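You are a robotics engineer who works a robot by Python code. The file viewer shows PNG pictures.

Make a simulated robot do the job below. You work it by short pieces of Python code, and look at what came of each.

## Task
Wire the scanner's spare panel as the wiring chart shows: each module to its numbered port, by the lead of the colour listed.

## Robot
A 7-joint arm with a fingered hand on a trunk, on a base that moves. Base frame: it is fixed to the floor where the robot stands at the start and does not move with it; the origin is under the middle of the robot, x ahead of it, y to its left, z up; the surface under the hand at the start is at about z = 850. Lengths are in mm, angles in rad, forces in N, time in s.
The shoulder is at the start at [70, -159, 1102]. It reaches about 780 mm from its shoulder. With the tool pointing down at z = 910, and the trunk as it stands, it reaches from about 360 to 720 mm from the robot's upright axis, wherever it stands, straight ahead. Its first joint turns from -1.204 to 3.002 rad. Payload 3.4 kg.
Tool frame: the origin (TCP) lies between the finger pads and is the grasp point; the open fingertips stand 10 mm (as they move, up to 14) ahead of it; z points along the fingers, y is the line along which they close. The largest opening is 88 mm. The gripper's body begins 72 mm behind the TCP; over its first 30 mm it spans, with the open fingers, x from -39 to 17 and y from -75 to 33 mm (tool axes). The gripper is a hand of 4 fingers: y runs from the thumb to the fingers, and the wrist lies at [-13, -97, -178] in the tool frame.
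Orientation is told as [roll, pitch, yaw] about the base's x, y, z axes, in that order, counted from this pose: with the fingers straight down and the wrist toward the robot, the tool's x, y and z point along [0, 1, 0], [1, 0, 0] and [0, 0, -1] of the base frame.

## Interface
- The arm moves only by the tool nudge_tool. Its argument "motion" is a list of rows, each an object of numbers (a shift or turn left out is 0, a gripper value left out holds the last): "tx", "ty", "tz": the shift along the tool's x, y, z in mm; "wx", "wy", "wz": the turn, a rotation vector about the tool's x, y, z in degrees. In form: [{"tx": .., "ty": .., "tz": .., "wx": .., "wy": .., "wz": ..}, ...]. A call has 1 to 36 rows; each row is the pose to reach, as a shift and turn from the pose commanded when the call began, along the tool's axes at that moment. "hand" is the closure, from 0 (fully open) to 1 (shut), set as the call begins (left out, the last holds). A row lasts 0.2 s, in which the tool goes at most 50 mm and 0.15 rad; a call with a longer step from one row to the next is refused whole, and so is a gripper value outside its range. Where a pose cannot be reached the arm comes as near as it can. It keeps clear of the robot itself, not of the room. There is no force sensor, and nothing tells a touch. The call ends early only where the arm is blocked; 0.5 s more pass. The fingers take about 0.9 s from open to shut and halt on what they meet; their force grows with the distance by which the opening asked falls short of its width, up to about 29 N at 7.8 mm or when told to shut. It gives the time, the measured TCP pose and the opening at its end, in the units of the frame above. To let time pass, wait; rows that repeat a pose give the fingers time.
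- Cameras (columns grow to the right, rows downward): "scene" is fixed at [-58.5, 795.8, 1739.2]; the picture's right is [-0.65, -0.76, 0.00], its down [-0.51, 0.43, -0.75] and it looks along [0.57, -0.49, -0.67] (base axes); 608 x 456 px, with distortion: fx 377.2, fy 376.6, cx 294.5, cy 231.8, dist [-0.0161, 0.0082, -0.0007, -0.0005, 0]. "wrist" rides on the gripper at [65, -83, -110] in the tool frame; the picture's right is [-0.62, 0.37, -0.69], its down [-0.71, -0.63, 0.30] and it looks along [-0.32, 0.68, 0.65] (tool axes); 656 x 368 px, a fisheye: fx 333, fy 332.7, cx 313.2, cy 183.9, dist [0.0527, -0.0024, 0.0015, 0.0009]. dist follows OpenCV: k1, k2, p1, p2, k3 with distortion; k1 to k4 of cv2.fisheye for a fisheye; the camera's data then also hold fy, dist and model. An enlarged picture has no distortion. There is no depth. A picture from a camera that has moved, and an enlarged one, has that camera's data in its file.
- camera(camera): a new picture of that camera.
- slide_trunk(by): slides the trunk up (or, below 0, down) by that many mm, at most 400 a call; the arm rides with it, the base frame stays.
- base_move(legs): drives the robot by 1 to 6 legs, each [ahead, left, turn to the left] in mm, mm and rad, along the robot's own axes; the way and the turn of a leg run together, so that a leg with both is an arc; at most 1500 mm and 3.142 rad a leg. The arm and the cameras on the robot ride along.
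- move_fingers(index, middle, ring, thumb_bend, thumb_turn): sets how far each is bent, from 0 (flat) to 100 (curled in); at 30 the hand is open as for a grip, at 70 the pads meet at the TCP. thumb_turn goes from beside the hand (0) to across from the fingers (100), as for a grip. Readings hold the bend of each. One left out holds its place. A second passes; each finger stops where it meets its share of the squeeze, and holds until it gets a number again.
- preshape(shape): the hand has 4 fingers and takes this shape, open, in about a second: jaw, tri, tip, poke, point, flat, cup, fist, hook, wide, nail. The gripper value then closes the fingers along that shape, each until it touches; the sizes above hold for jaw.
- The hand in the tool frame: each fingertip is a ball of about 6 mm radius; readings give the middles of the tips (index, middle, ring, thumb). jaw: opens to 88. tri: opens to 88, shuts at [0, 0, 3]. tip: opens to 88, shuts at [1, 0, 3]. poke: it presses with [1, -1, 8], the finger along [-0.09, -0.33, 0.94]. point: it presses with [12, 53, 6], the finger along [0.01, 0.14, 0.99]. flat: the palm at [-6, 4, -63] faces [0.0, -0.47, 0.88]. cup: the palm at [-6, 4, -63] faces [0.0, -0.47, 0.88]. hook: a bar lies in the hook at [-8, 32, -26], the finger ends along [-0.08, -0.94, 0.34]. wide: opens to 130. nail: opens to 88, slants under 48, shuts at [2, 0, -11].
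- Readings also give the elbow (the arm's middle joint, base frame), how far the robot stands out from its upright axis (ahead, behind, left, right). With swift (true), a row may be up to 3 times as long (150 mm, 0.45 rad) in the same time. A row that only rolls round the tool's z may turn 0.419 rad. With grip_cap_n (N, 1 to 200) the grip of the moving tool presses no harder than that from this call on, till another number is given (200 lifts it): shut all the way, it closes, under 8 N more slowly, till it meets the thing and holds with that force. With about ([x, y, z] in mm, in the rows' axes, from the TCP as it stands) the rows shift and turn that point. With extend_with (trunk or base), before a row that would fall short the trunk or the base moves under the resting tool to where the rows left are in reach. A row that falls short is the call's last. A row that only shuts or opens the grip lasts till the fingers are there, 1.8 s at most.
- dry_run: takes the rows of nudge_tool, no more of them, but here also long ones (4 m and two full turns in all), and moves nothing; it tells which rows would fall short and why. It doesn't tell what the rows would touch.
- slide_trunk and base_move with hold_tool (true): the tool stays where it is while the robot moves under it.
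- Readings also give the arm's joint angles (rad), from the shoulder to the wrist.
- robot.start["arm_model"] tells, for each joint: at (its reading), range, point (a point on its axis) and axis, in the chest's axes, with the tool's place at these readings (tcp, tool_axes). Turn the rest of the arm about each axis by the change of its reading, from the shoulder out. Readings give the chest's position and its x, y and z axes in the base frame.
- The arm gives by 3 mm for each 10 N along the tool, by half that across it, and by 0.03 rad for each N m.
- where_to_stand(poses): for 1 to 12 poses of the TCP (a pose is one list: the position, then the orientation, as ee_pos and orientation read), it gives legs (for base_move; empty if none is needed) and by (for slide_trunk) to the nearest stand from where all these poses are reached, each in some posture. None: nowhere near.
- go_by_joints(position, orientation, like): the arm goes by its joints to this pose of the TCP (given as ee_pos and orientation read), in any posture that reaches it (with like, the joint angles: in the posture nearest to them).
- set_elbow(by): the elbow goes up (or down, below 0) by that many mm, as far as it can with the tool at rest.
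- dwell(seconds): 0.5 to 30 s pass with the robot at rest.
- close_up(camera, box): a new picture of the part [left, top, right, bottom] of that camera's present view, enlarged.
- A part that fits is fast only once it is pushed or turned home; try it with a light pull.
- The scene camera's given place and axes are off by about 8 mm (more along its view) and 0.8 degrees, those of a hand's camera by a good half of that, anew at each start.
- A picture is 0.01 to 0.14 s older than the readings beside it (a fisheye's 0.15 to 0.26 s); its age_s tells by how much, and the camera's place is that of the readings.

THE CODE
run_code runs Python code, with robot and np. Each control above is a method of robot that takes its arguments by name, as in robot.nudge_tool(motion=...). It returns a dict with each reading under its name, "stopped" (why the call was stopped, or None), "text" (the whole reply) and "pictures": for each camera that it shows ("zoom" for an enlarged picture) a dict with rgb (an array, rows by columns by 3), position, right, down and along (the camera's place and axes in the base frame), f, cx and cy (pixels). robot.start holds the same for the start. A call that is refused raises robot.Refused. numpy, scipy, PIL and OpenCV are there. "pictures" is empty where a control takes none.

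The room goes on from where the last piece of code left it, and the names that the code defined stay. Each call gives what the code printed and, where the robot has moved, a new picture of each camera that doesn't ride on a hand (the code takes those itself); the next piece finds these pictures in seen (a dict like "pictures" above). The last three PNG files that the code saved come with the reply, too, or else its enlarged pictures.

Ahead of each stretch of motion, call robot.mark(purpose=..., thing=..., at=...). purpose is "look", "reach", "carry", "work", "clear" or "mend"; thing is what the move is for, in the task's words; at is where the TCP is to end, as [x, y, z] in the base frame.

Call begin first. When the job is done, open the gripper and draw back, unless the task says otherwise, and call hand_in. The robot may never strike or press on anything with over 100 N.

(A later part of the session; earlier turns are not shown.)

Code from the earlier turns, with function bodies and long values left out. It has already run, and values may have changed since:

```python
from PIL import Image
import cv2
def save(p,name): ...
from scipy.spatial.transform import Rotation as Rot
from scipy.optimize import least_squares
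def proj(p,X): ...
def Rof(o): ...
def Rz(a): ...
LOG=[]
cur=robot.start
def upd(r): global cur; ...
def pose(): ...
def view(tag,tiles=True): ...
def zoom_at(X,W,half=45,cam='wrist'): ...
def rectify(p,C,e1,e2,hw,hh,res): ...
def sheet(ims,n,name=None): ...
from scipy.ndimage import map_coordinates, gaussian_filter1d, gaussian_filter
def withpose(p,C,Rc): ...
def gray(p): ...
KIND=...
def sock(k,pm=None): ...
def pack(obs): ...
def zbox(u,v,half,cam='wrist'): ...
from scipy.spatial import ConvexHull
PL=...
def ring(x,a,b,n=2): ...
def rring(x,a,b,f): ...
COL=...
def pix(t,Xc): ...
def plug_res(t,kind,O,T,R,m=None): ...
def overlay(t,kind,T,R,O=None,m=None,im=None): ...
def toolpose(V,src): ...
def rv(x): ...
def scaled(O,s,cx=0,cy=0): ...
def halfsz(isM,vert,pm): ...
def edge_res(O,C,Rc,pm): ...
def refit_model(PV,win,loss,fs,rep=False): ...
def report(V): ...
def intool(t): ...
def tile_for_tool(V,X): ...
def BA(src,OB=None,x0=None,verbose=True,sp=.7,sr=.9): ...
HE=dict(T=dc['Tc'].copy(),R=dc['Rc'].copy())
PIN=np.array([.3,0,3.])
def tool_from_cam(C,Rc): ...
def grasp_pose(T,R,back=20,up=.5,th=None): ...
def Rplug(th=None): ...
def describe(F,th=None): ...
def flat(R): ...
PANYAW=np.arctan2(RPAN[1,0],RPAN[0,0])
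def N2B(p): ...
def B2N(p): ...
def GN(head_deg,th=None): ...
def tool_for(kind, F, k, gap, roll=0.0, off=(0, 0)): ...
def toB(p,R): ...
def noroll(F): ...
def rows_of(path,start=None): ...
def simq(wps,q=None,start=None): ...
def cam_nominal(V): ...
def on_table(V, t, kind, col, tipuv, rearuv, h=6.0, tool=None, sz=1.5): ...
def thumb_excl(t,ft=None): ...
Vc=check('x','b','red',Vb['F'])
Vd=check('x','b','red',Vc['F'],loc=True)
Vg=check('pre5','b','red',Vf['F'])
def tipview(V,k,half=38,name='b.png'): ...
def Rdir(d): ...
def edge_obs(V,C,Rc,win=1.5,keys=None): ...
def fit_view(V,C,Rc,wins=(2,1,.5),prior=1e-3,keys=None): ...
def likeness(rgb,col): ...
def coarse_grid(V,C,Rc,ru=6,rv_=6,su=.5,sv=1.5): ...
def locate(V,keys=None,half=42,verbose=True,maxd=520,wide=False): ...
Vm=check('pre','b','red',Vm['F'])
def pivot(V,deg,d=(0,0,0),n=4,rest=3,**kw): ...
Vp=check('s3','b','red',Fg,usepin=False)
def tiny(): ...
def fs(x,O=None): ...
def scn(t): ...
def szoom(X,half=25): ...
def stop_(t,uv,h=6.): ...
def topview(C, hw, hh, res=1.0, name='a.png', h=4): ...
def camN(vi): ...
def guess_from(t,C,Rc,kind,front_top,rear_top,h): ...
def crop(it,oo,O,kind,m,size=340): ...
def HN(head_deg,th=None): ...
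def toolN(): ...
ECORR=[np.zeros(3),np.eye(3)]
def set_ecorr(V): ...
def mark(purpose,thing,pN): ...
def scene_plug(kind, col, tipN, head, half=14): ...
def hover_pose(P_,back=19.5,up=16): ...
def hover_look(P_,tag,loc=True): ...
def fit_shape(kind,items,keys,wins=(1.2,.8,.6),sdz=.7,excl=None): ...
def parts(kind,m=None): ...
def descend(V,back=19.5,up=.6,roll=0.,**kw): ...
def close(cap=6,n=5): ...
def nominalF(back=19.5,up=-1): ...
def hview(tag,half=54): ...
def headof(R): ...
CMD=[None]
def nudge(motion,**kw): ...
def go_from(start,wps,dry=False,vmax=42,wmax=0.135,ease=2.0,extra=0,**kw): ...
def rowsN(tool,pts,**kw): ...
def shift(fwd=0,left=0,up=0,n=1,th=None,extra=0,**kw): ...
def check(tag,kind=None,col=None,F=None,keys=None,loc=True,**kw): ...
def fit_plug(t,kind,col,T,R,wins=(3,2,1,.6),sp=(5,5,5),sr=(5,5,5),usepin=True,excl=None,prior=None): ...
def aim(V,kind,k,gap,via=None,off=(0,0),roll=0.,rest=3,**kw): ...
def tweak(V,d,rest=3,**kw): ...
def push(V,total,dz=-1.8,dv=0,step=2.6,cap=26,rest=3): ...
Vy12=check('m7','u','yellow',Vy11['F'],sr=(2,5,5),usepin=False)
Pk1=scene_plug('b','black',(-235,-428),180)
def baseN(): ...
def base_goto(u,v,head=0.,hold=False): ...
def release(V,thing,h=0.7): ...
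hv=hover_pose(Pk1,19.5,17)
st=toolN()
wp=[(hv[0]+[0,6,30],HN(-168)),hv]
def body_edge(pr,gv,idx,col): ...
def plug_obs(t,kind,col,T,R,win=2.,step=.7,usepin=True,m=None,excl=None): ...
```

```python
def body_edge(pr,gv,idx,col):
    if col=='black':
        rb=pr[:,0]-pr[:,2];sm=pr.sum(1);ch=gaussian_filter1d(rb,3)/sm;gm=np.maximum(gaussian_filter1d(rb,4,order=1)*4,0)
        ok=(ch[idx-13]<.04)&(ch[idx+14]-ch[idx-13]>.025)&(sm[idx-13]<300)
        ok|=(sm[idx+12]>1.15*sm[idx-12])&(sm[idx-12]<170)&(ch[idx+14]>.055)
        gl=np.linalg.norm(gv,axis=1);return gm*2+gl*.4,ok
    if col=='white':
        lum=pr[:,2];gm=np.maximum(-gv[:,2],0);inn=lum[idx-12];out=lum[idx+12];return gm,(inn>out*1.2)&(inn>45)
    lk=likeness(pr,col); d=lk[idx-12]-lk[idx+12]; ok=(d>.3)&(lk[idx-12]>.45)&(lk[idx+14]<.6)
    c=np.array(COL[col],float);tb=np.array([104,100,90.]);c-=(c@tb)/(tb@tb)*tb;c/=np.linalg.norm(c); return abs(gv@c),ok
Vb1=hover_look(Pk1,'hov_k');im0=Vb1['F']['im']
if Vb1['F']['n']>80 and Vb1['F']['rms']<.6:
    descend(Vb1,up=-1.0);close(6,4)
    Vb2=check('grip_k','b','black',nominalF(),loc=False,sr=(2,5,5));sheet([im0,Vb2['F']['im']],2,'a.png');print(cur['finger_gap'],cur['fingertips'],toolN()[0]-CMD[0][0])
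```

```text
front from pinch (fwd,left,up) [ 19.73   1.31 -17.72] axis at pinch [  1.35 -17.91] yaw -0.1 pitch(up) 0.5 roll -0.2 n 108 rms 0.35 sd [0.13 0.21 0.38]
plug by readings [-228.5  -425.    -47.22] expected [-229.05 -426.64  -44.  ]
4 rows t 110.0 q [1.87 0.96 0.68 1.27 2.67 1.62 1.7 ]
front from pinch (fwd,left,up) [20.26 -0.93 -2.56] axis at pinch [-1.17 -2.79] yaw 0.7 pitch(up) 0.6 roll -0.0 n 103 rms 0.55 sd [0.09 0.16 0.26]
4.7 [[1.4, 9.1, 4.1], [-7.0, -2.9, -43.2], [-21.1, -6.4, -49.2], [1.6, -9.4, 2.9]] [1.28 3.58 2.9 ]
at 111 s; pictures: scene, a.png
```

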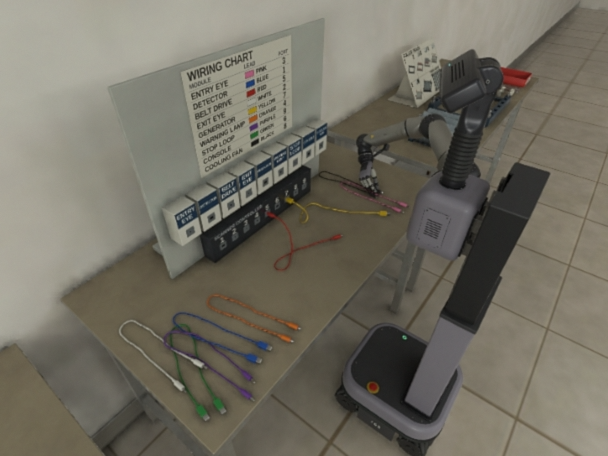

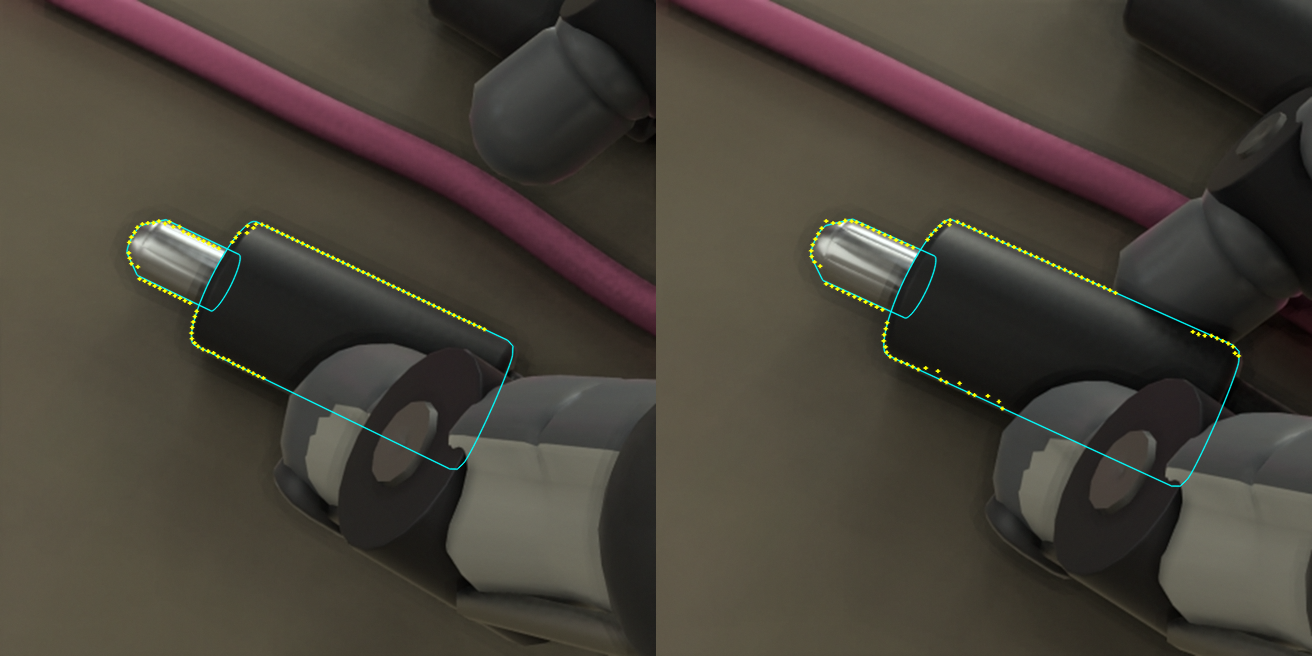

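```python
def fix_left(F,left):
    # slide the fitted pose along the line of sight until the axis passes the pinch at the given side offset
    Rn=Rplug();d=Rn.T@F['R'][:,0];T=Rn.T@(F['T']-PIN);a=T-d*T[0]/d[0];Xp=PIN+Rn@a;los=Rn.T@(Xp-HE['T']);s=(left-a[1])/los[1]
    return dict(F,T=F['T']+s*(F['T']-HE['T']))
Fk=fix_left(Vb2['F'],-.45);describe(Fk)
st=toolN();end=tool_for('b',noroll(Fk),'p8',10)
wp=[(st[0]+[0,0,30],st[1]),(np.array([-215,-390,50.]),HN(215)),(np.array([-205,-300,85.]),HN(275)),(np.array([-120,-200,50.]),HN(337)),end]
mark('carry','black lead',tool_for('b',noroll(Fk),'p8',-9)[0])
go_from(st,wp,extra=3,wmax=.148,vmax=46)
Vb3=check('pre8','b','black',Fk,sr=(3,10,10));save(Vb3['W'],'b.png')
```

```text
front from pinch (fwd,left,up) [19.92 -0.21 -1.4 ] axis at pinch [-0.45 -1.62] yaw 0.7 pitch(up) 0.6 roll -0.0 n 103 rms 0.55 sd [0.09 0.16 0.26]
27 rows t 117.0 q [ 2.11 -0.11  0.7   1.6   1.55  1.38  0.2 ]
panel n 78 rms 0.28  tool [ -41.4  -160.88   -1.03] true-cmd [ 1.27  3.86 -0.86] [ 0.09 -0.17 -0.  ] ee-true [0.89 1.83 1.61]
front from pinch (fwd,left,up) [20.32 -1.   -6.39] axis at pinch [-1.52 -5.36] yaw 1.5 pitch(up) -2.9 roll 0.0 n 103 rms 0.49 sd [0.1  0.17 0.29]
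 -> p8 tip [ -9.96  -0.01 -10.32] front [-19.08  -0.14  -9.78] yaw,pitch [ 0.84 -3.38] roll -0.1 gap 2.9
at 117 s; pictures: scene, a.png, b.png
```

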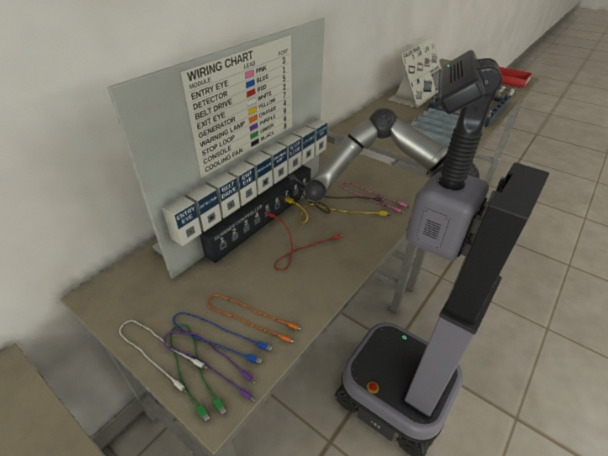

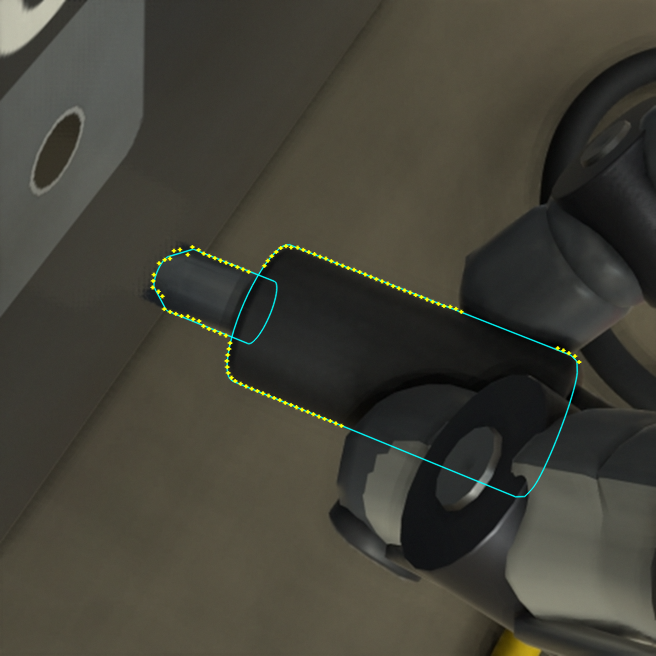

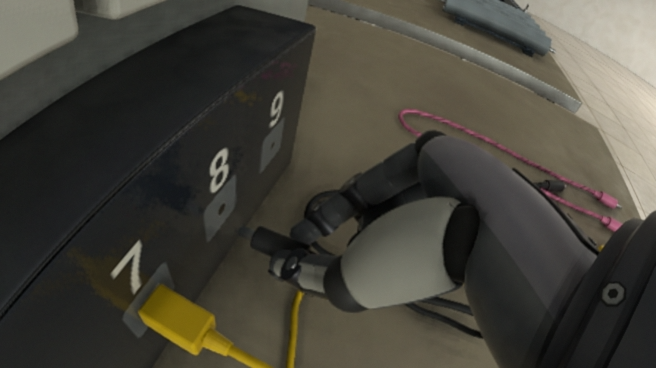

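```python
def pinchview(V,res=.08,hw=22,hh=20,gain=2.):
    X=PIN+Rplug()@[3,0,0];d=X-HE['T'];d/=np.linalg.norm(d);e1=-Rplug()[:,0];e1-=d*(e1@d);e1/=np.linalg.norm(e1);e2=np.cross(d,e1)
    im=rectify(intool(V['h']),X,e1,e2,hw,hh,res);im=np.clip(255*(im/255.*gain)**.8,0,255).astype(np.uint8)
    for y in range(-15,16,5): yy=int((y+hh)/res);cv2.line(im,(0,yy),(im.shape[1],yy),(0,255,255) if y else (255,255,0),1)
    for x in range(-15,16,5): xx=int((x+hw)/res);cv2.line(im,(xx,0),(xx,im.shape[0]),(0,160,160),1)
    return im
sheet([pinchview(V,.1) for V in (Vm,Vg,Vb3,Vc,Vd,Vb2)],3,'a.png')
for l in LOG[-3:]: print(l['finger_gap'],l['bend'],l['fingertips'])
```

```text
21.0 [61.0, 93.0, 95.0, 61.0, 100.0] [[0.2, 16.1, 3.1], [-6.8, -2.8, -40.4], [-20.8, -6.3, -45.6], [0.9, -17.0, 3.3]]
4.7 [65.0, 96.0, 97.0, 68.0, 100.0] [[1.4, 9.1, 4.1], [-7.0, -2.9, -43.2], [-21.1, -6.4, -49.2], [1.6, -9.4, 2.9]]
2.9 [64.0, 98.0, 100.0, 68.0, 100.0] [[-0.4, 9.3, 3.4], [-7.4, -3.4, -45.9], [-20.5, -4.8, -53.6], [1.6, -9.4, 2.9]]
at 117 s; pictures: a.png
```

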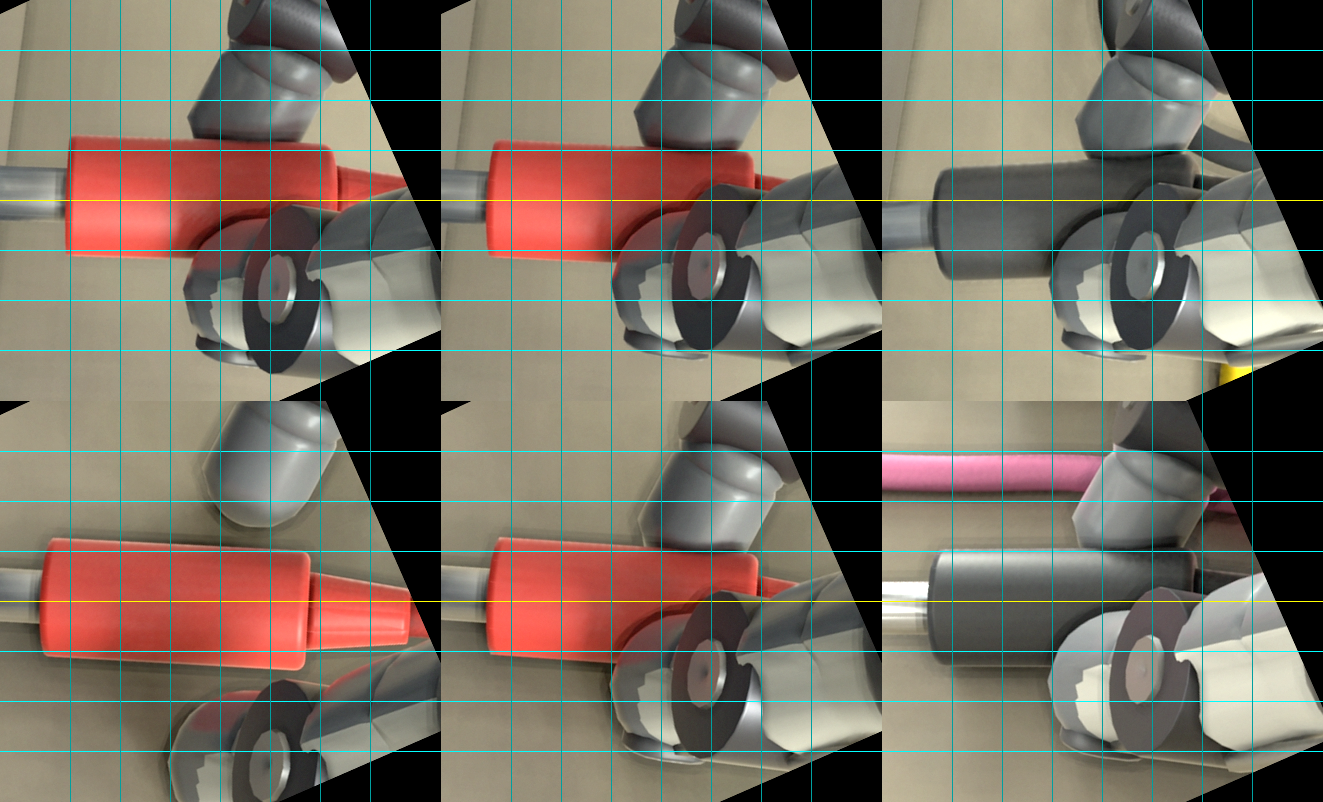

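```python
def setF(V,F,kind):
    V['F']=F;p,R=V['tool'];V['front']=p+R@F['T'];V['dir']=R@F['R'][:,0];V['tip']=V['front']+V['dir']*PL[kind]['l'];k=min(KIND,key=lambda k:np.linalg.norm(sock(k)-V['tip']))
    print(' =>',k,'tip',V['tip']-sock(k),'yaw,pitch',V['dir'][1:]*57.3)
setF(Vb3,fix_left(Vb3['F'],-.7),'b')
mark('work','black lead',tool_for('b',noroll(Vb3['F']),'p8',-9)[0])
aim(Vb3,'b','p8',2.2,via=5,off=(.4,.5),vmax=4)
Vb4=check('m8','b','black',Vb3['F'],sr=(3,4,4));setF(Vb4,fix_left(Vb4['F'],-.7),'b');sheet([Vb4['F']['im'],tipview(Vb4,'p8',name=None)],2,'a.png')
Image.fromarray(np.clip(np.asarray(szoom(sock('p8')+[-12,0,0],10)['rgb'])*2,0,255).astype(np.uint8)).save('b.png')
```

```text
=> p8 tip [-10.33   0.81  -8.97] yaw,pitch [ 0.84 -3.38]
7 rows t 118.5 q [ 2.12 -0.12  0.7   1.59  1.53  1.39  0.24]
panel n 68 rms 0.24  tool [ -34.34 -161.38    7.19] true-cmd [ 0.58  3.31 -0.24] [-0.15 -0.01 -0.12] ee-true [0.89 1.43 1.29]
front from pinch (fwd,left,up) [20.24 -1.13 -6.13] axis at pinch [-1.59 -5.11] yaw 1.3 pitch(up) -2.9 roll 0.0 n 104 rms 0.34 sd [0.1  0.16 0.25]
 -> p8 tip [-2.55 -1.21 -0.05] front [-11.68  -1.17  -0.03] yaw,pitch [-0.29 -0.13] roll -0.3 gap 3.3
 => p8 tip [-3.01 -0.31  1.39] yaw,pitch [-0.29 -0.13]
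at 119 s; pictures: scene, a.png, b.png
```

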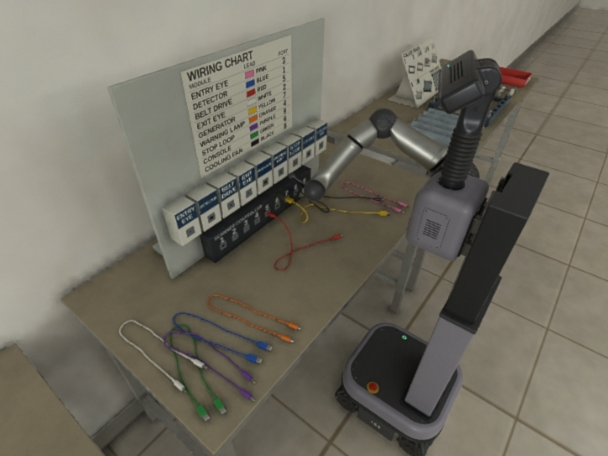

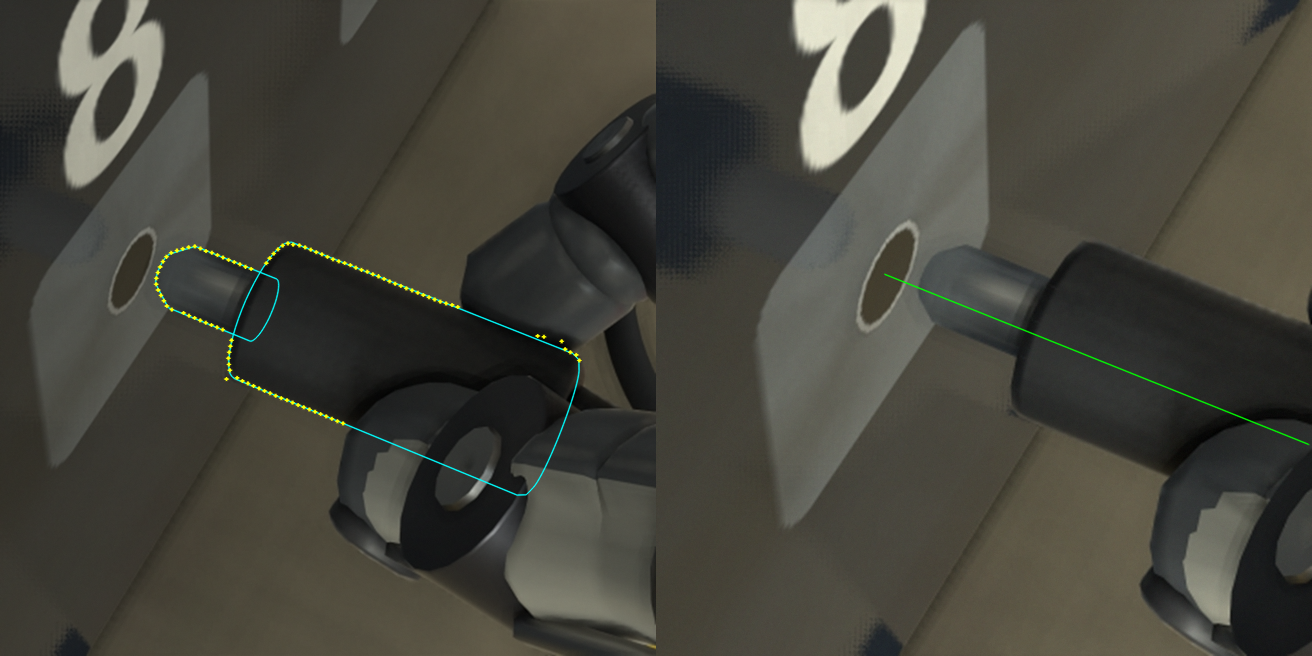

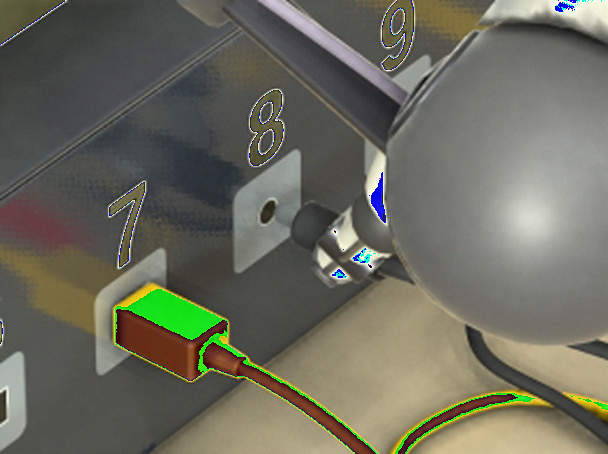

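```python
def fit_plug(t,kind,col,T,R,wins=(3,2,1,.6),sp=(5,5,5),sr=(5,5,5),usepin=True,excl=None,prior=None,eb=.01,left=None):
    T0,R0_=(T.copy(),R.copy()) if prior is None else prior
    x=np.r_[R0_.T@(T-T0),Rot.from_matrix(R0_.T@R).as_rotvec()*20,0]
    sg=np.r_[sp,np.radians(sr)*20,eb]
    if kind!='u': sg[3]=.01
    def tl(x): return T0+R0_@x[:3],R0_@rv(x[3:6]/20)
    def cam(x):
        Tt,Rt=tl(x);return HE['R'].T@(Tt-HE['T']),HE['R'].T@Rt
    def lf(x):
        if left is None: return 0.
        Tt,Rt=tl(x);Rn=Rplug();d=Rn.T@Rt[:,0];T=Rn.T@(Tt-PIN);return ((T-d*T[0]/d[0])[1]-left[0])/left[1]
    for win in wins:
        O=plug_obs(t,kind,col,*cam(x),win=win,step=.5,usepin=usepin if win<1.5 else False,excl=excl)
        def f(x):
            q=(plug_res(t,kind,O,*cam(x))-x[6]*(O[:,0]==0))/(1.0 if win<1.5 else 4); return np.r_[q/(1+q*q)**.35,x/sg,lf(x)]
        s=least_squares(f,x);x=s.x
    r=plug_res(t,kind,O,*cam(x))-x[6]*(O[:,0]==0);sd=np.sqrt(np.diag(np.linalg.inv(s.jac.T@s.jac)))
    return dict(T=tl(x)[0],R=tl(x)[1],O=O,n=len(O),rms=1.48*np.median(abs(r)) if len(r) else 9,sd=sd,im=overlay(t,kind,*cam(x),O),eb=x[6])
for V,c in ((Vb2,'black'),(Vb3,'black'),(Vb4,'black'),(Vg,'red'),(Vm,'red'),(Vp,'red')):
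    F=fit_plug(V['h'],'b',c,V['F']['T'],V['F']['R'],excl=thumb_excl(V['h'],[0,-9.5,3]),eb=3,usepin=True if V is not Vp else 5);print(c,'eb %.2f'%F['eb'],end=' ');describe(F)
im=np.clip(np.asarray(Vb4['h']['rgb']).astype(float)[200:480,120:620]*3,0,255).astype(np.uint8);Image.fromarray(cv2.resize(im,None,fx=2,fy=2)).save('a.png')
```

```text
black eb 0.20 front from pinch (fwd,left,up) [20.32 -1.06 -2.78] axis at pinch [-1.36 -3.08] yaw 0.9 pitch(up) 0.9 roll -0.0 n 103 rms 0.54 sd [0.14 0.3  0.48]
black eb -1.03 front from pinch (fwd,left,up) [19.82 -0.06 -4.8 ] axis at pinch [-0.26 -3.4 ] yaw 0.6 pitch(up) -4.0 roll -0.0 n 102 rms 0.48 sd [0.22 0.39 0.63]
black eb -0.77 front from pinch (fwd,left,up) [19.89 -0.45 -5.  ] axis at pinch [-0.69 -3.67] yaw 0.7 pitch(up) -3.8 roll -0.0 n 103 rms 0.38 sd [0.21 0.37 0.6 ]
red eb 0.03 front from pinch (fwd,left,up) [20.04  0.13  0.68] axis at pinch [-0.4  -2.16] yaw 1.5 pitch(up) 8.1 roll -0.5 n 136 rms 0.29 sd [0.05 0.21 0.35]
red eb 0.09 front from pinch (fwd,left,up) [17.51  2.    4.2 ] axis at pinch [0.49 0.65] yaw 4.9 pitch(up) 11.4 roll -0.8 n 138 rms 0.33 sd [0.04 0.23 0.38]
red eb 0.76 front from pinch (fwd,left,up) [17.01  1.54 -0.65] axis at pinch [ 0.35 -0.05] yaw 4.0 pitch(up) -2.0 roll 0.2 n 103 rms 0.22 sd [0.11 0.38 0.59]
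at 119 s; pictures: a.png
```

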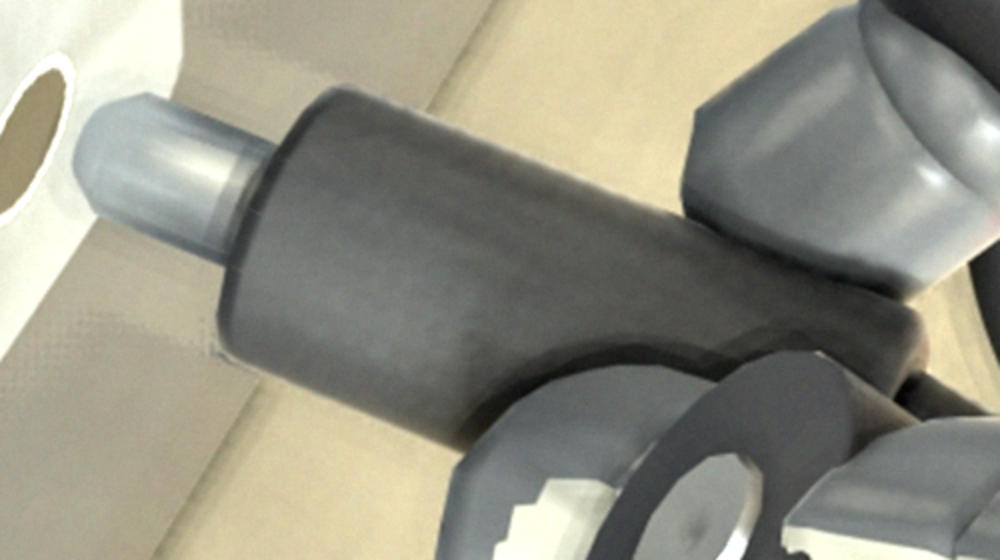

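```python
KW=dict(sr=(3,4,4),eb=1.5,left=(-.5,.4))
F=fit_plug(Vb4['h'],'b','black',Vb4['F']['T'],Vb4['F']['R'],excl=thumb_excl(Vb4['h']),**KW);describe(F);setF(Vb4,F,'b')
e=Vb4['tip']-sock('p8');tweak(Vb4,[-1.2-e[0],.4-e[1],.5-e[2]])
Vb5=check('m8','b','black',Vb4['F'],**KW)
```

```text
front from pinch (fwd,left,up) [19.85 -0.37 -4.88] axis at pinch [-0.59 -3.51] yaw 0.6 pitch(up) -3.9 roll -0.0 n 102 rms 0.39 sd [0.14 0.25 0.4 ]
 => p8 tip [-2.99 -0.55  1.01] yaw,pitch [-0.98 -1.18]
panel n 73 rms 0.22  tool [ -32.66 -160.78    6.41] true-cmd [ 0.47  2.95 -0.5 ] [-0.22  0.   -0.13] ee-true [ 0.05  2.6  -0.73]
front from pinch (fwd,left,up) [19.78 -0.27 -4.7 ] axis at pinch [-0.45 -3.3 ] yaw 0.5 pitch(up) -4.1 roll -0.0 n 103 rms 0.45 sd [0.15 0.25 0.4 ]
 -> p8 tip [-1.38  0.12  0.38] front [-10.51   0.3    0.59] yaw,pitch [-1.09 -1.31] roll -0.4 gap 3.3
at 120 s; pictures: scene, a.png
```

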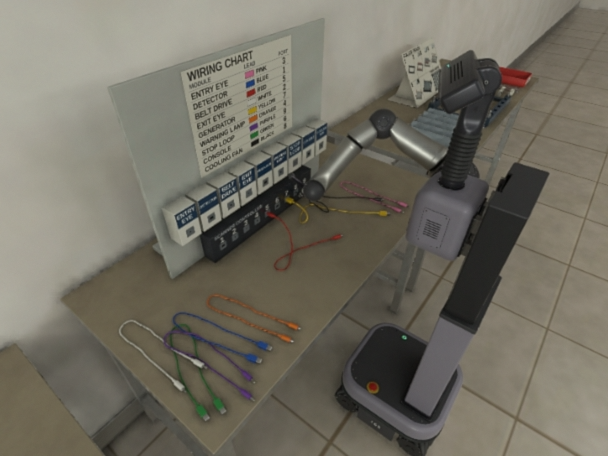

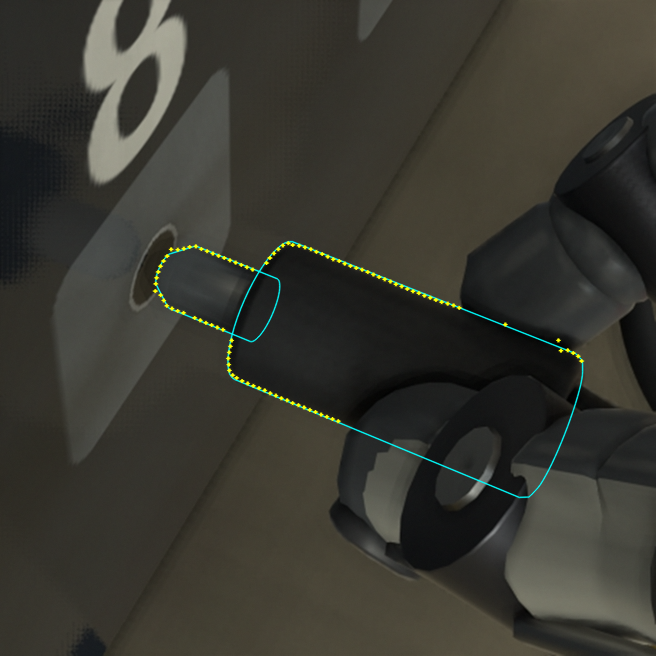

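```python
rowsN(Vb5['tool'],[[1.2,.2,0],[2.8,.2,-.1],[4.5,.2,-.3]]+[[4.5,.2,-.3]]*3,grip_cap_n=8)
Vb6=check('m8','b','black',Vb5['F'],usepin=5,**KW)
```

```text
panel n 73 rms 0.21  tool [ -28.26 -160.36    6.05] true-cmd [ 0.38  3.15 -0.57] [-0.18  0.02 -0.1 ] ee-true [1.37 1.22 0.93]
front from pinch (fwd,left,up) [19.98 -0.05 -2.4 ] axis at pinch [-0.5  -0.82] yaw 1.3 pitch(up) -4.5 roll 0.0 n 9 rms 0.69 sd [5.   0.78 1.21]
 -> p8 tip [3.12 0.92 2.24] front [-6.01  0.96  2.52] yaw,pitch [-0.28 -1.79] roll -0.3 gap 0.1
at 122 s; pictures: scene, a.png
```

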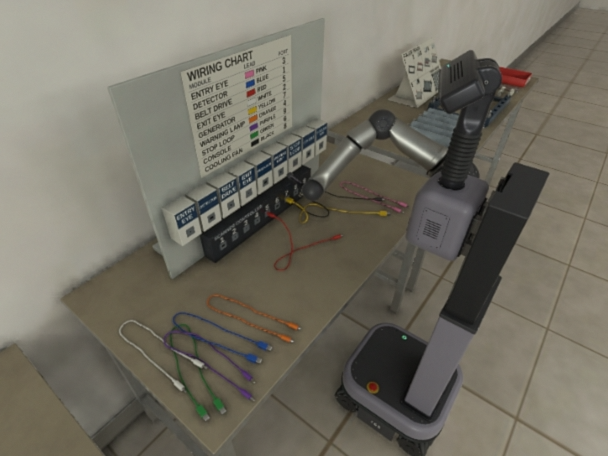

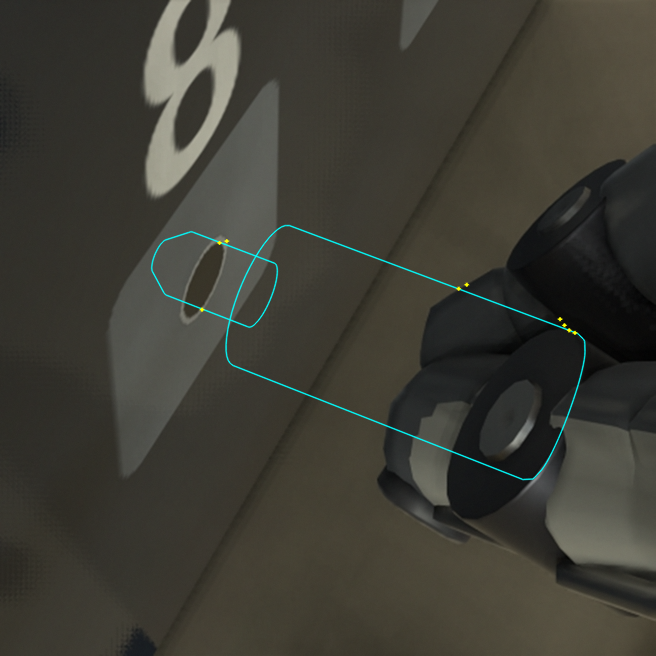

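```python
V=view('lostk',False);save(V['W'],'a.png');Image.fromarray(np.clip(np.asarray(szoom([-60,-170,-40],30)['rgb']).astype(float)*1.5,0,255).astype(np.uint8)).save('b.png')
for l in LOG:
    if l['shape']=='tip' and l['finger_gap']<13: print(l['t'],l['finger_gap'],l['bend'],l['fingertips'][0],l['fingertips'][3])
```

```text
17.0 7.9 [63.0, 93.0, 95.0, 67.0, 100.0] [0.9, 12.2, 4.9] [1.4, -11.4, 2.7]
18.5 9.1 [67.0, 100.0, 100.0, 66.0, 100.0] [1.4, 8.9, 3.2] [-0.7, -9.6, 0.9]
24.4 6.8 [71.0, 100.0, 100.0, 67.0, 100.0] [2.1, 3.7, 2.5] [0.7, -5.4, 1.3]
29.5 6.8 [67.0, 97.0, 99.0, 67.0, 100.0] [1.9, 8.8, 3.6] [1.7, -9.4, 3.4]
30.4 4.0 [65.0, 99.0, 100.0, 69.0, 100.0] [0.6, 9.9, 3.5] [1.7, -9.4, 3.4]
34.4 4.3 [64.0, 97.0, 99.0, 68.0, 100.0] [0.6, 9.9, 3.5] [1.7, -9.4, 3.4]
36.3 4.3 [64.0, 97.0, 99.0, 68.0, 100.0] [0.6, 9.9, 3.5] [1.7, -9.4, 3.4]
38.8 0.0 [69.0, 97.0, 98.0, 70.0, 100.0] [1.0, 4.3, 4.3] [-0.7, -2.4, 2.4]
40.3 0.0 [70.0, 100.0, 100.0, 70.0, 100.0] [1.0, 4.3, 4.3] [-0.7, -2.4, 2.4]
55.2 8.1 [66.0, 100.0, 100.0, 65.0, 100.0] [0.9, 9.2, 4.2] [-0.4, -9.9, 2.2]
57.9 8.5 [66.0, 100.0, 100.0, 65.0, 100.0] [2.0, 9.1, 4.0] [-0.2, -11.8, 2.1]
59.2 8.5 [66.0, 100.0, 100.0, 65.0, 100.0] [2.0, 9.1, 4.0] [-0.4, -9.8, 2.4]
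60.3 8.5 [66.0, 100.0, 100.0, 65.0, 100.0] [0.9, 9.2, 4.6] [-0.4, -9.8, 2.4]
61.8 8.5 [66.0, 100.0, 100.0, 65.0, 100.0] [0.9, 9.2, 4.6] [-0.3, -11.7, 1.8]
63.1 8.3 [68.0, 100.0, 100.0, 66.0, 100.0] [1.8, 8.5, 2.2] [-0.3, -11.7, 1.8]
64.6 6.7 [68.0, 100.0, 100.0, 66.0, 100.0] [0.9, 7.5, 2.5] [-1.2, -10.8, 1.3]
66.1 5.2 [68.0, 100.0, 100.0, 66.0, 100.0] [0.9, 7.5, 2.5] [-1.3, -8.9, 2.2]
67.2 5.1 [68.0, 100.0, 100.0, 66.0, 100.0] [0.9, 7.5, 2.5] [-1.3, -8.9, 2.2]
68.7 5.0 [68.0, 100.0, 100.0, 66.0, 100.0] [0.9, 7.5, 2.5] [0.5, -8.4, 2.0]
79.6 10.0 [64.0, 97.0, 99.0, 65.0, 100.0] [0.3, 11.3, 4.0] [-0.5, -13.3, 2.5]
85.4 10.3 [64.0, 99.0, 100.0, 65.0, 100.0] [0.1, 10.2, 3.9] [-0.5, -13.3, 2.5]
86.8 9.7 [64.0, 99.0, 100.0, 65.0, 100.0] [0.1, 10.2, 3.9] [-0.1, -13.0, 3.2]
88.7 12.2 [66.0, 100.0, 100.0, 64.0, 100.0] [0.2, 9.6, 2.9] [-0.1, -12.3, 2.4]
89.8 9.6 [64.0, 99.0, 100.0, 64.0, 100.0] [1.0, 10.6, 4.0] [0.2, -13.0, 3.1]
91.1 9.6 [64.0, 99.0, 100.0, 64.0, 100.0] [1.0, 10.6, 4.0] [0.2, -13.0, 3.1]
92.2 9.6 [64.0, 99.0, 100.0, 64.0, 100.0] [1.0, 10.6, 4.0] [0.2, -13.0, 3.1]
93.7 8.2 [65.0, 100.0, 100.0, 65.0, 100.0] [-0.1, 9.7, 4.5] [0.2, -13.0, 3.1]
95.8 7.5 [66.0, 100.0, 100.0, 65.0, 100.0] [0.5, 8.3, 3.8] [-3.0, -11.0, 2.3]
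97.1 7.7 [68.0, 100.0, 100.0, 65.0, 100.0] [0.5, 8.3, 3.8] [2.0, -11.3, 2.4]
99.2 7.7 [67.0, 100.0, 100.0, 65.0, 100.0] [0.5, 8.3, 3.8] [2.0, -11.3, 2.4]
111.4 4.7 [65.0, 96.0, 97.0, 68.0, 100.0] [1.4, 9.1, 4.1] [1.6, -9.4, 2.9]
117.0 2.9 [64.0, 98.0, 100.0, 68.0, 100.0] [-0.4, 9.3, 3.4] [1.6, -9.4, 2.9]
118.5 3.3 [65.0, 98.0, 100.0, 68.0, 100.0] [0.9, 8.6, 4.1] [1.6, -9.4, 2.9]
119.6 3.3 [65.0, 98.0, 100.0, 68.0, 100.0] [0.9, 8.6, 4.1] [1.6, -9.4, 2.9]
121.5 0.1 [70.0, 97.0, 98.0, 70.0, 100.0] [1.7, 1.6, 3.0] [-0.5, -4.7, 2.7]
at 124 s; pictures: a.png, b.png
```

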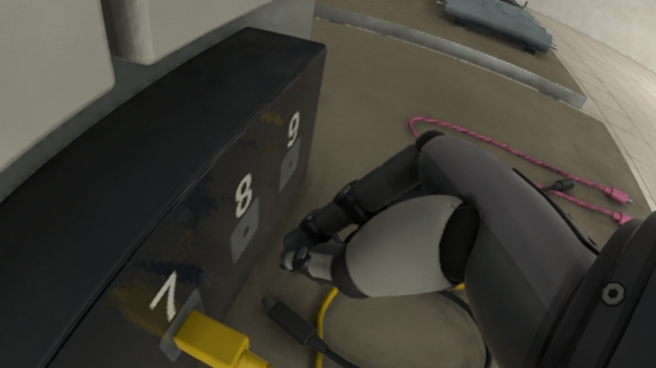

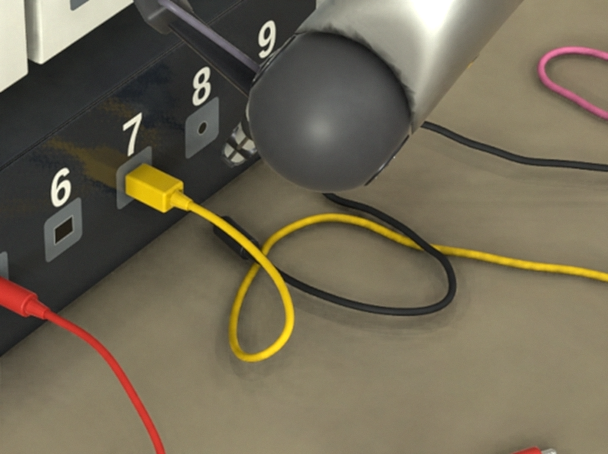

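```python
Vx=check('lostk');Vx['h2']=zbox(300,320,48);p,R=Vx['tool'];q=withpose(Vx['h2'],Vx['C'],Vx['Rc'])
im=np.clip(np.asarray(Vx['h2']['rgb']).astype(float)*2,0,255).astype(np.uint8);Image.fromarray(im).save('a.png')
zs=szoom([-35,-140,-40],12);Image.fromarray(np.clip(np.asarray(zs['rgb']).astype(float)*2,0,255).astype(np.uint8)).save('b.png')
topview([-130,-170],200,150,.6,'c.png',h=3)
```

```text
panel n 76 rms 0.25  tool [ -28.16 -160.45    5.92] true-cmd [ 0.47  3.07 -0.69] [-0.24 -0.01 -0.16] ee-true [1.27 1.31 1.06]
at 128 s; pictures: a.png, b.png, c.png
```

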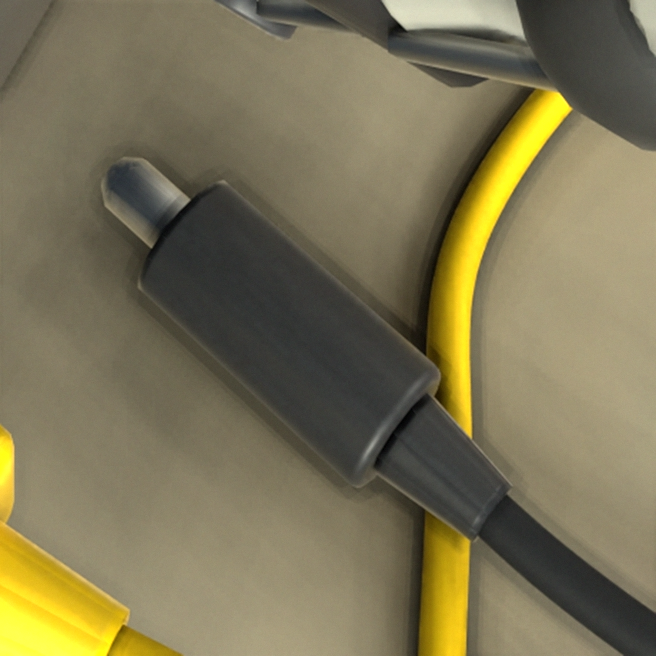

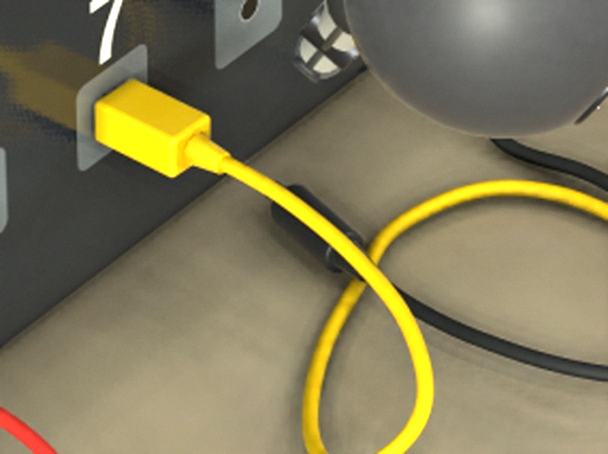

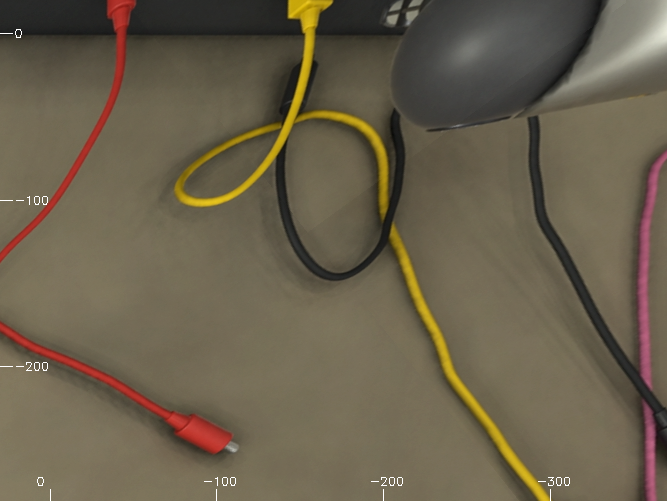

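```python
def set_ecorr(V):
    p,R=np.array(V['rd']['ee_pos']),Rof(V['rd']['orientation']);ECORR[0]=V['tool'][0]-B2N(p)
set_ecorr(Vx);print(ECORR[0]);CMD[0]=Vx['tool']
Rg=HN(20);pg=np.array([-125,-146.6,-43.6])-Rg@PIN
mark('mend','black lead',pg+[-80,-22,0])
st=Vx['tool']
go_from(st,[(st[0]+[-40,-5,12],HN(6)),(pg+[0,0,30],Rg),(pg,Rg)],vmax=22,hand=0.82,extra=2,grip_cap_n=6)
V=view('cab',False);V['h']=zoom_at(PIN,intool(V['W']),60);save(V['h'],'a.png');print(toolN()[0]-pg)
```

```text
[-1.27 -1.31 -1.06]
11 rows t 130.6 q [ 2.18 -0.12  0.69  2.08  1.22  1.26  0.5 ]
[-1.01 -0.66  0.94]
at 131 s; pictures: scene, a.png
```

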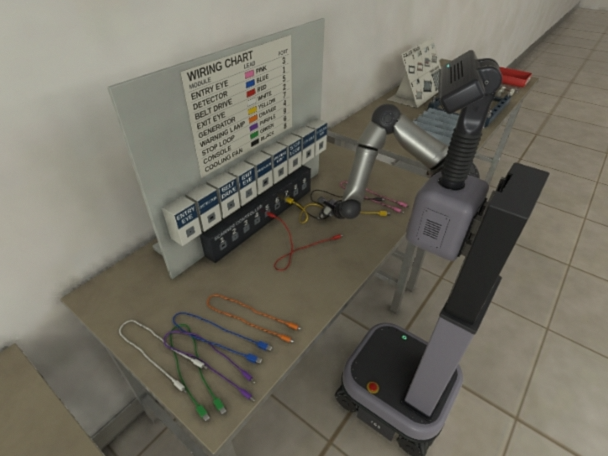

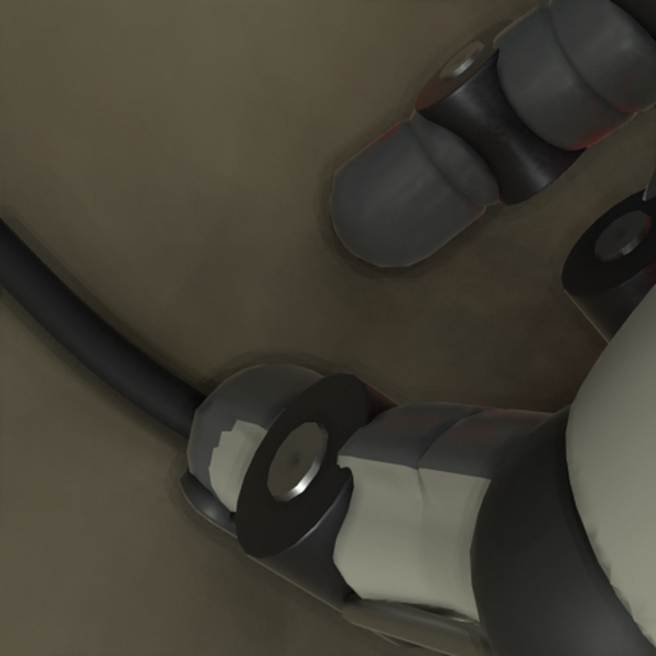

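```python
def bright(t,g=1.6): return np.clip(np.asarray(t['rgb']).astype(float)*g,0,255).astype(np.uint8)
sheet([bright(szoom([-105,-145,-35],20)),bright(V['W'])],2,'a.png')
```

```text
at 131 s; pictures: a.png
```

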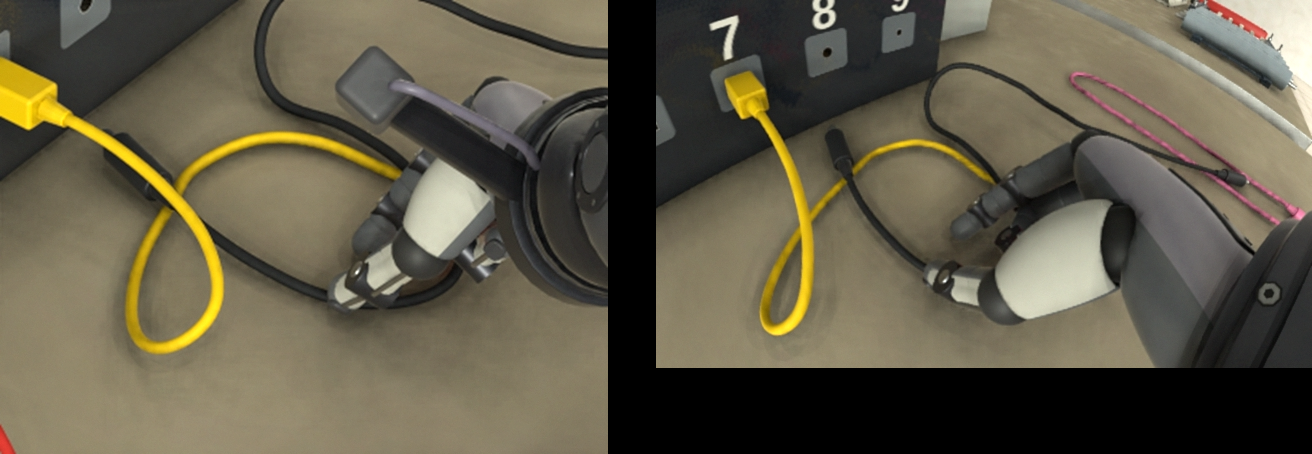

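```python
st=toolN();go_from(st,[(st[0]+[-85,-20,-.5],st[1])],vmax=16,extra=1)
V=view('cab',False);sheet([bright(szoom([-130,-160,-35],28)),bright(V['W'])],2,'a.png')
```

```text
9 rows t 133.1 q [ 2.2  -0.15  0.76  2.36  1.24  1.39  0.76]
at 133 s; pictures: scene, a.png
```

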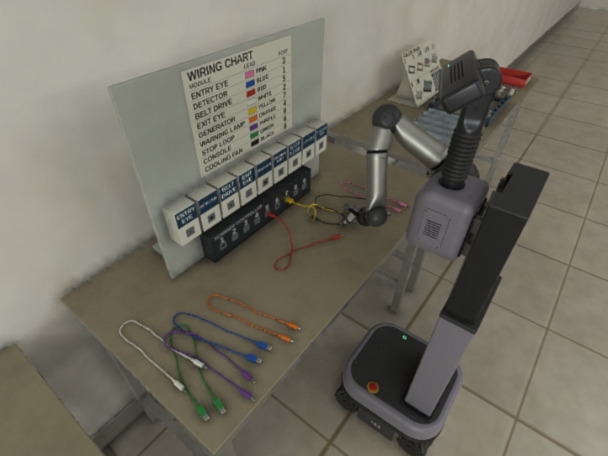

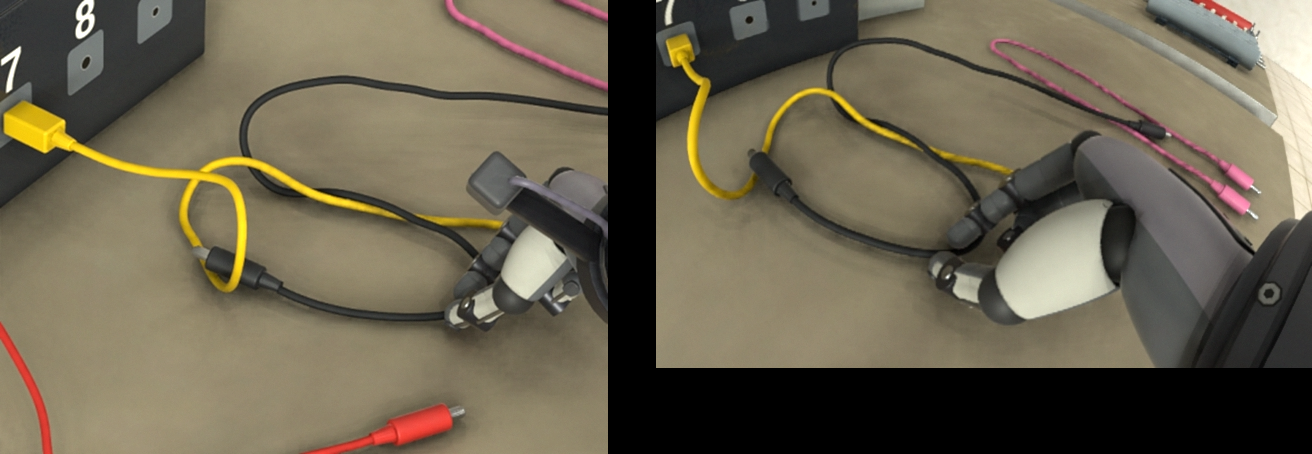

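```python
st=toolN();go_from(st,[(st[0]+[-38,-4,0],Rz(np.radians(-10))@st[1])],vmax=14,extra=1)
V=view('cab',False);sheet([bright(szoom([-150,-160,-35],28)),bright(V['W'])],2,'a.png');print(toolN()[0],CMD[0][0])
```

```text
6 rows t 136.1 q [ 2.15 -0.2   0.86  2.36  1.44  1.49  0.91]
[-250.48 -172.26  -41.68] [-249.9  -171.63  -41.41]
at 136 s; pictures: scene, a.png
```

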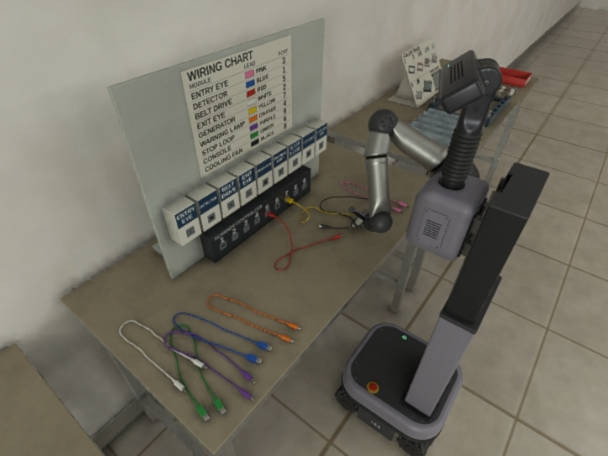

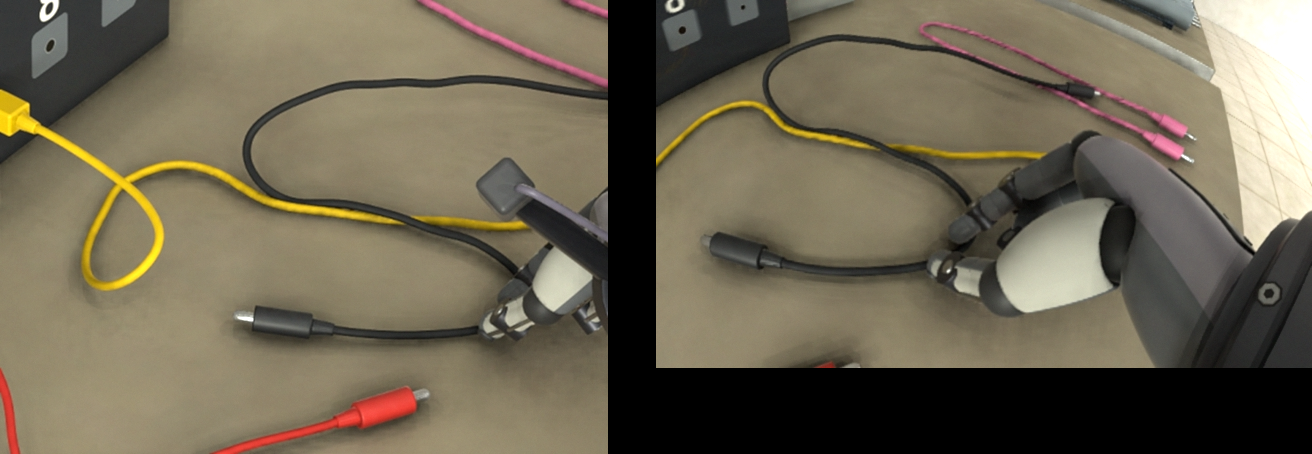

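```python
zs=szoom([-150,-160,-35],28);tp=stop_(zs,(236,316));rr=stop_(zs,(312,324));hd=np.degrees(np.arctan2(*(tp-rr)[1::-1]));print(tp,hd)
Pk=scene_plug('b','black',tp,hd)
PIN_T=np.array([.3,0,3.]);PIN_N=np.array([2.,0,-11.3])
st=toolN();go_from(st,[(st[0]+[8,0,25],st[1]),(st[0]+[40,20,45],HN(22,33))],vmax=25)
upd(robot.preshape(shape='nail'))
PIN=PIN_N;TH=np.radians(29)
def thumb_excl(t,ft=None):
    ft=np.array(cur['fingertips'][3] if ft is None else ft); ft=np.array([PIN[0],ft[1],PIN[2]-.5]); c=proj(intool(t),ft)[0]; sc=t['f']/(HE['R'][:,2]@(ft-HE['T']))
    def ex(q,pi):
        if pi==1: return False
        d=(q-c)/sc
        if PIN[2]<0: return np.hypot(*d)<8.3 or (d[0]>-9 and d[1]>0)
        return np.hypot(*d)<8.3 or (d[0]>0 and d[1]>-7.3)
    return ex
hv=hover_pose(Pk,19.5,17);mark('mend','black lead',hv[0])
st=toolN();go_from(st,[(hv[0]+[-5,-3,14],hv[1]),hv],vmax=22,hand=0.75,extra=4)
Vn1=hover_look(Pk,'hov_k');print(cur['fingertips'])
```

```text
[-156.45  -98.98  -44.  ] 28.946126460901894
black front [-163.4  -102.68  -44.  ] head 25.7 n 47
5 rows t 137.8 q [ 2.31 -0.01  0.9   2.35  1.39  1.4   0.47]
10 rows t 140.9 q [ 2.16 -0.13  0.85  2.1   1.35  1.33  0.33]
front from pinch (fwd,left,up) [ 19.12  -1.51 -15.79] axis at pinch [ -1.42 -15.77] yaw -0.3 pitch(up) -0.0 roll -0.1 n 0 rms 9.00 sd [6. 6. 2.]
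plug by readings [-163.4  -102.68  -44.  ] expected [-163.4  -102.68  -44.  ]
[[2.4, 17.5, -10.5], [-7.6, -2.8, -39.9], [-21.3, -6.4, -45.6], [2.2, -16.6, -10.6]]
at 141 s; pictures: scene, a.png
```

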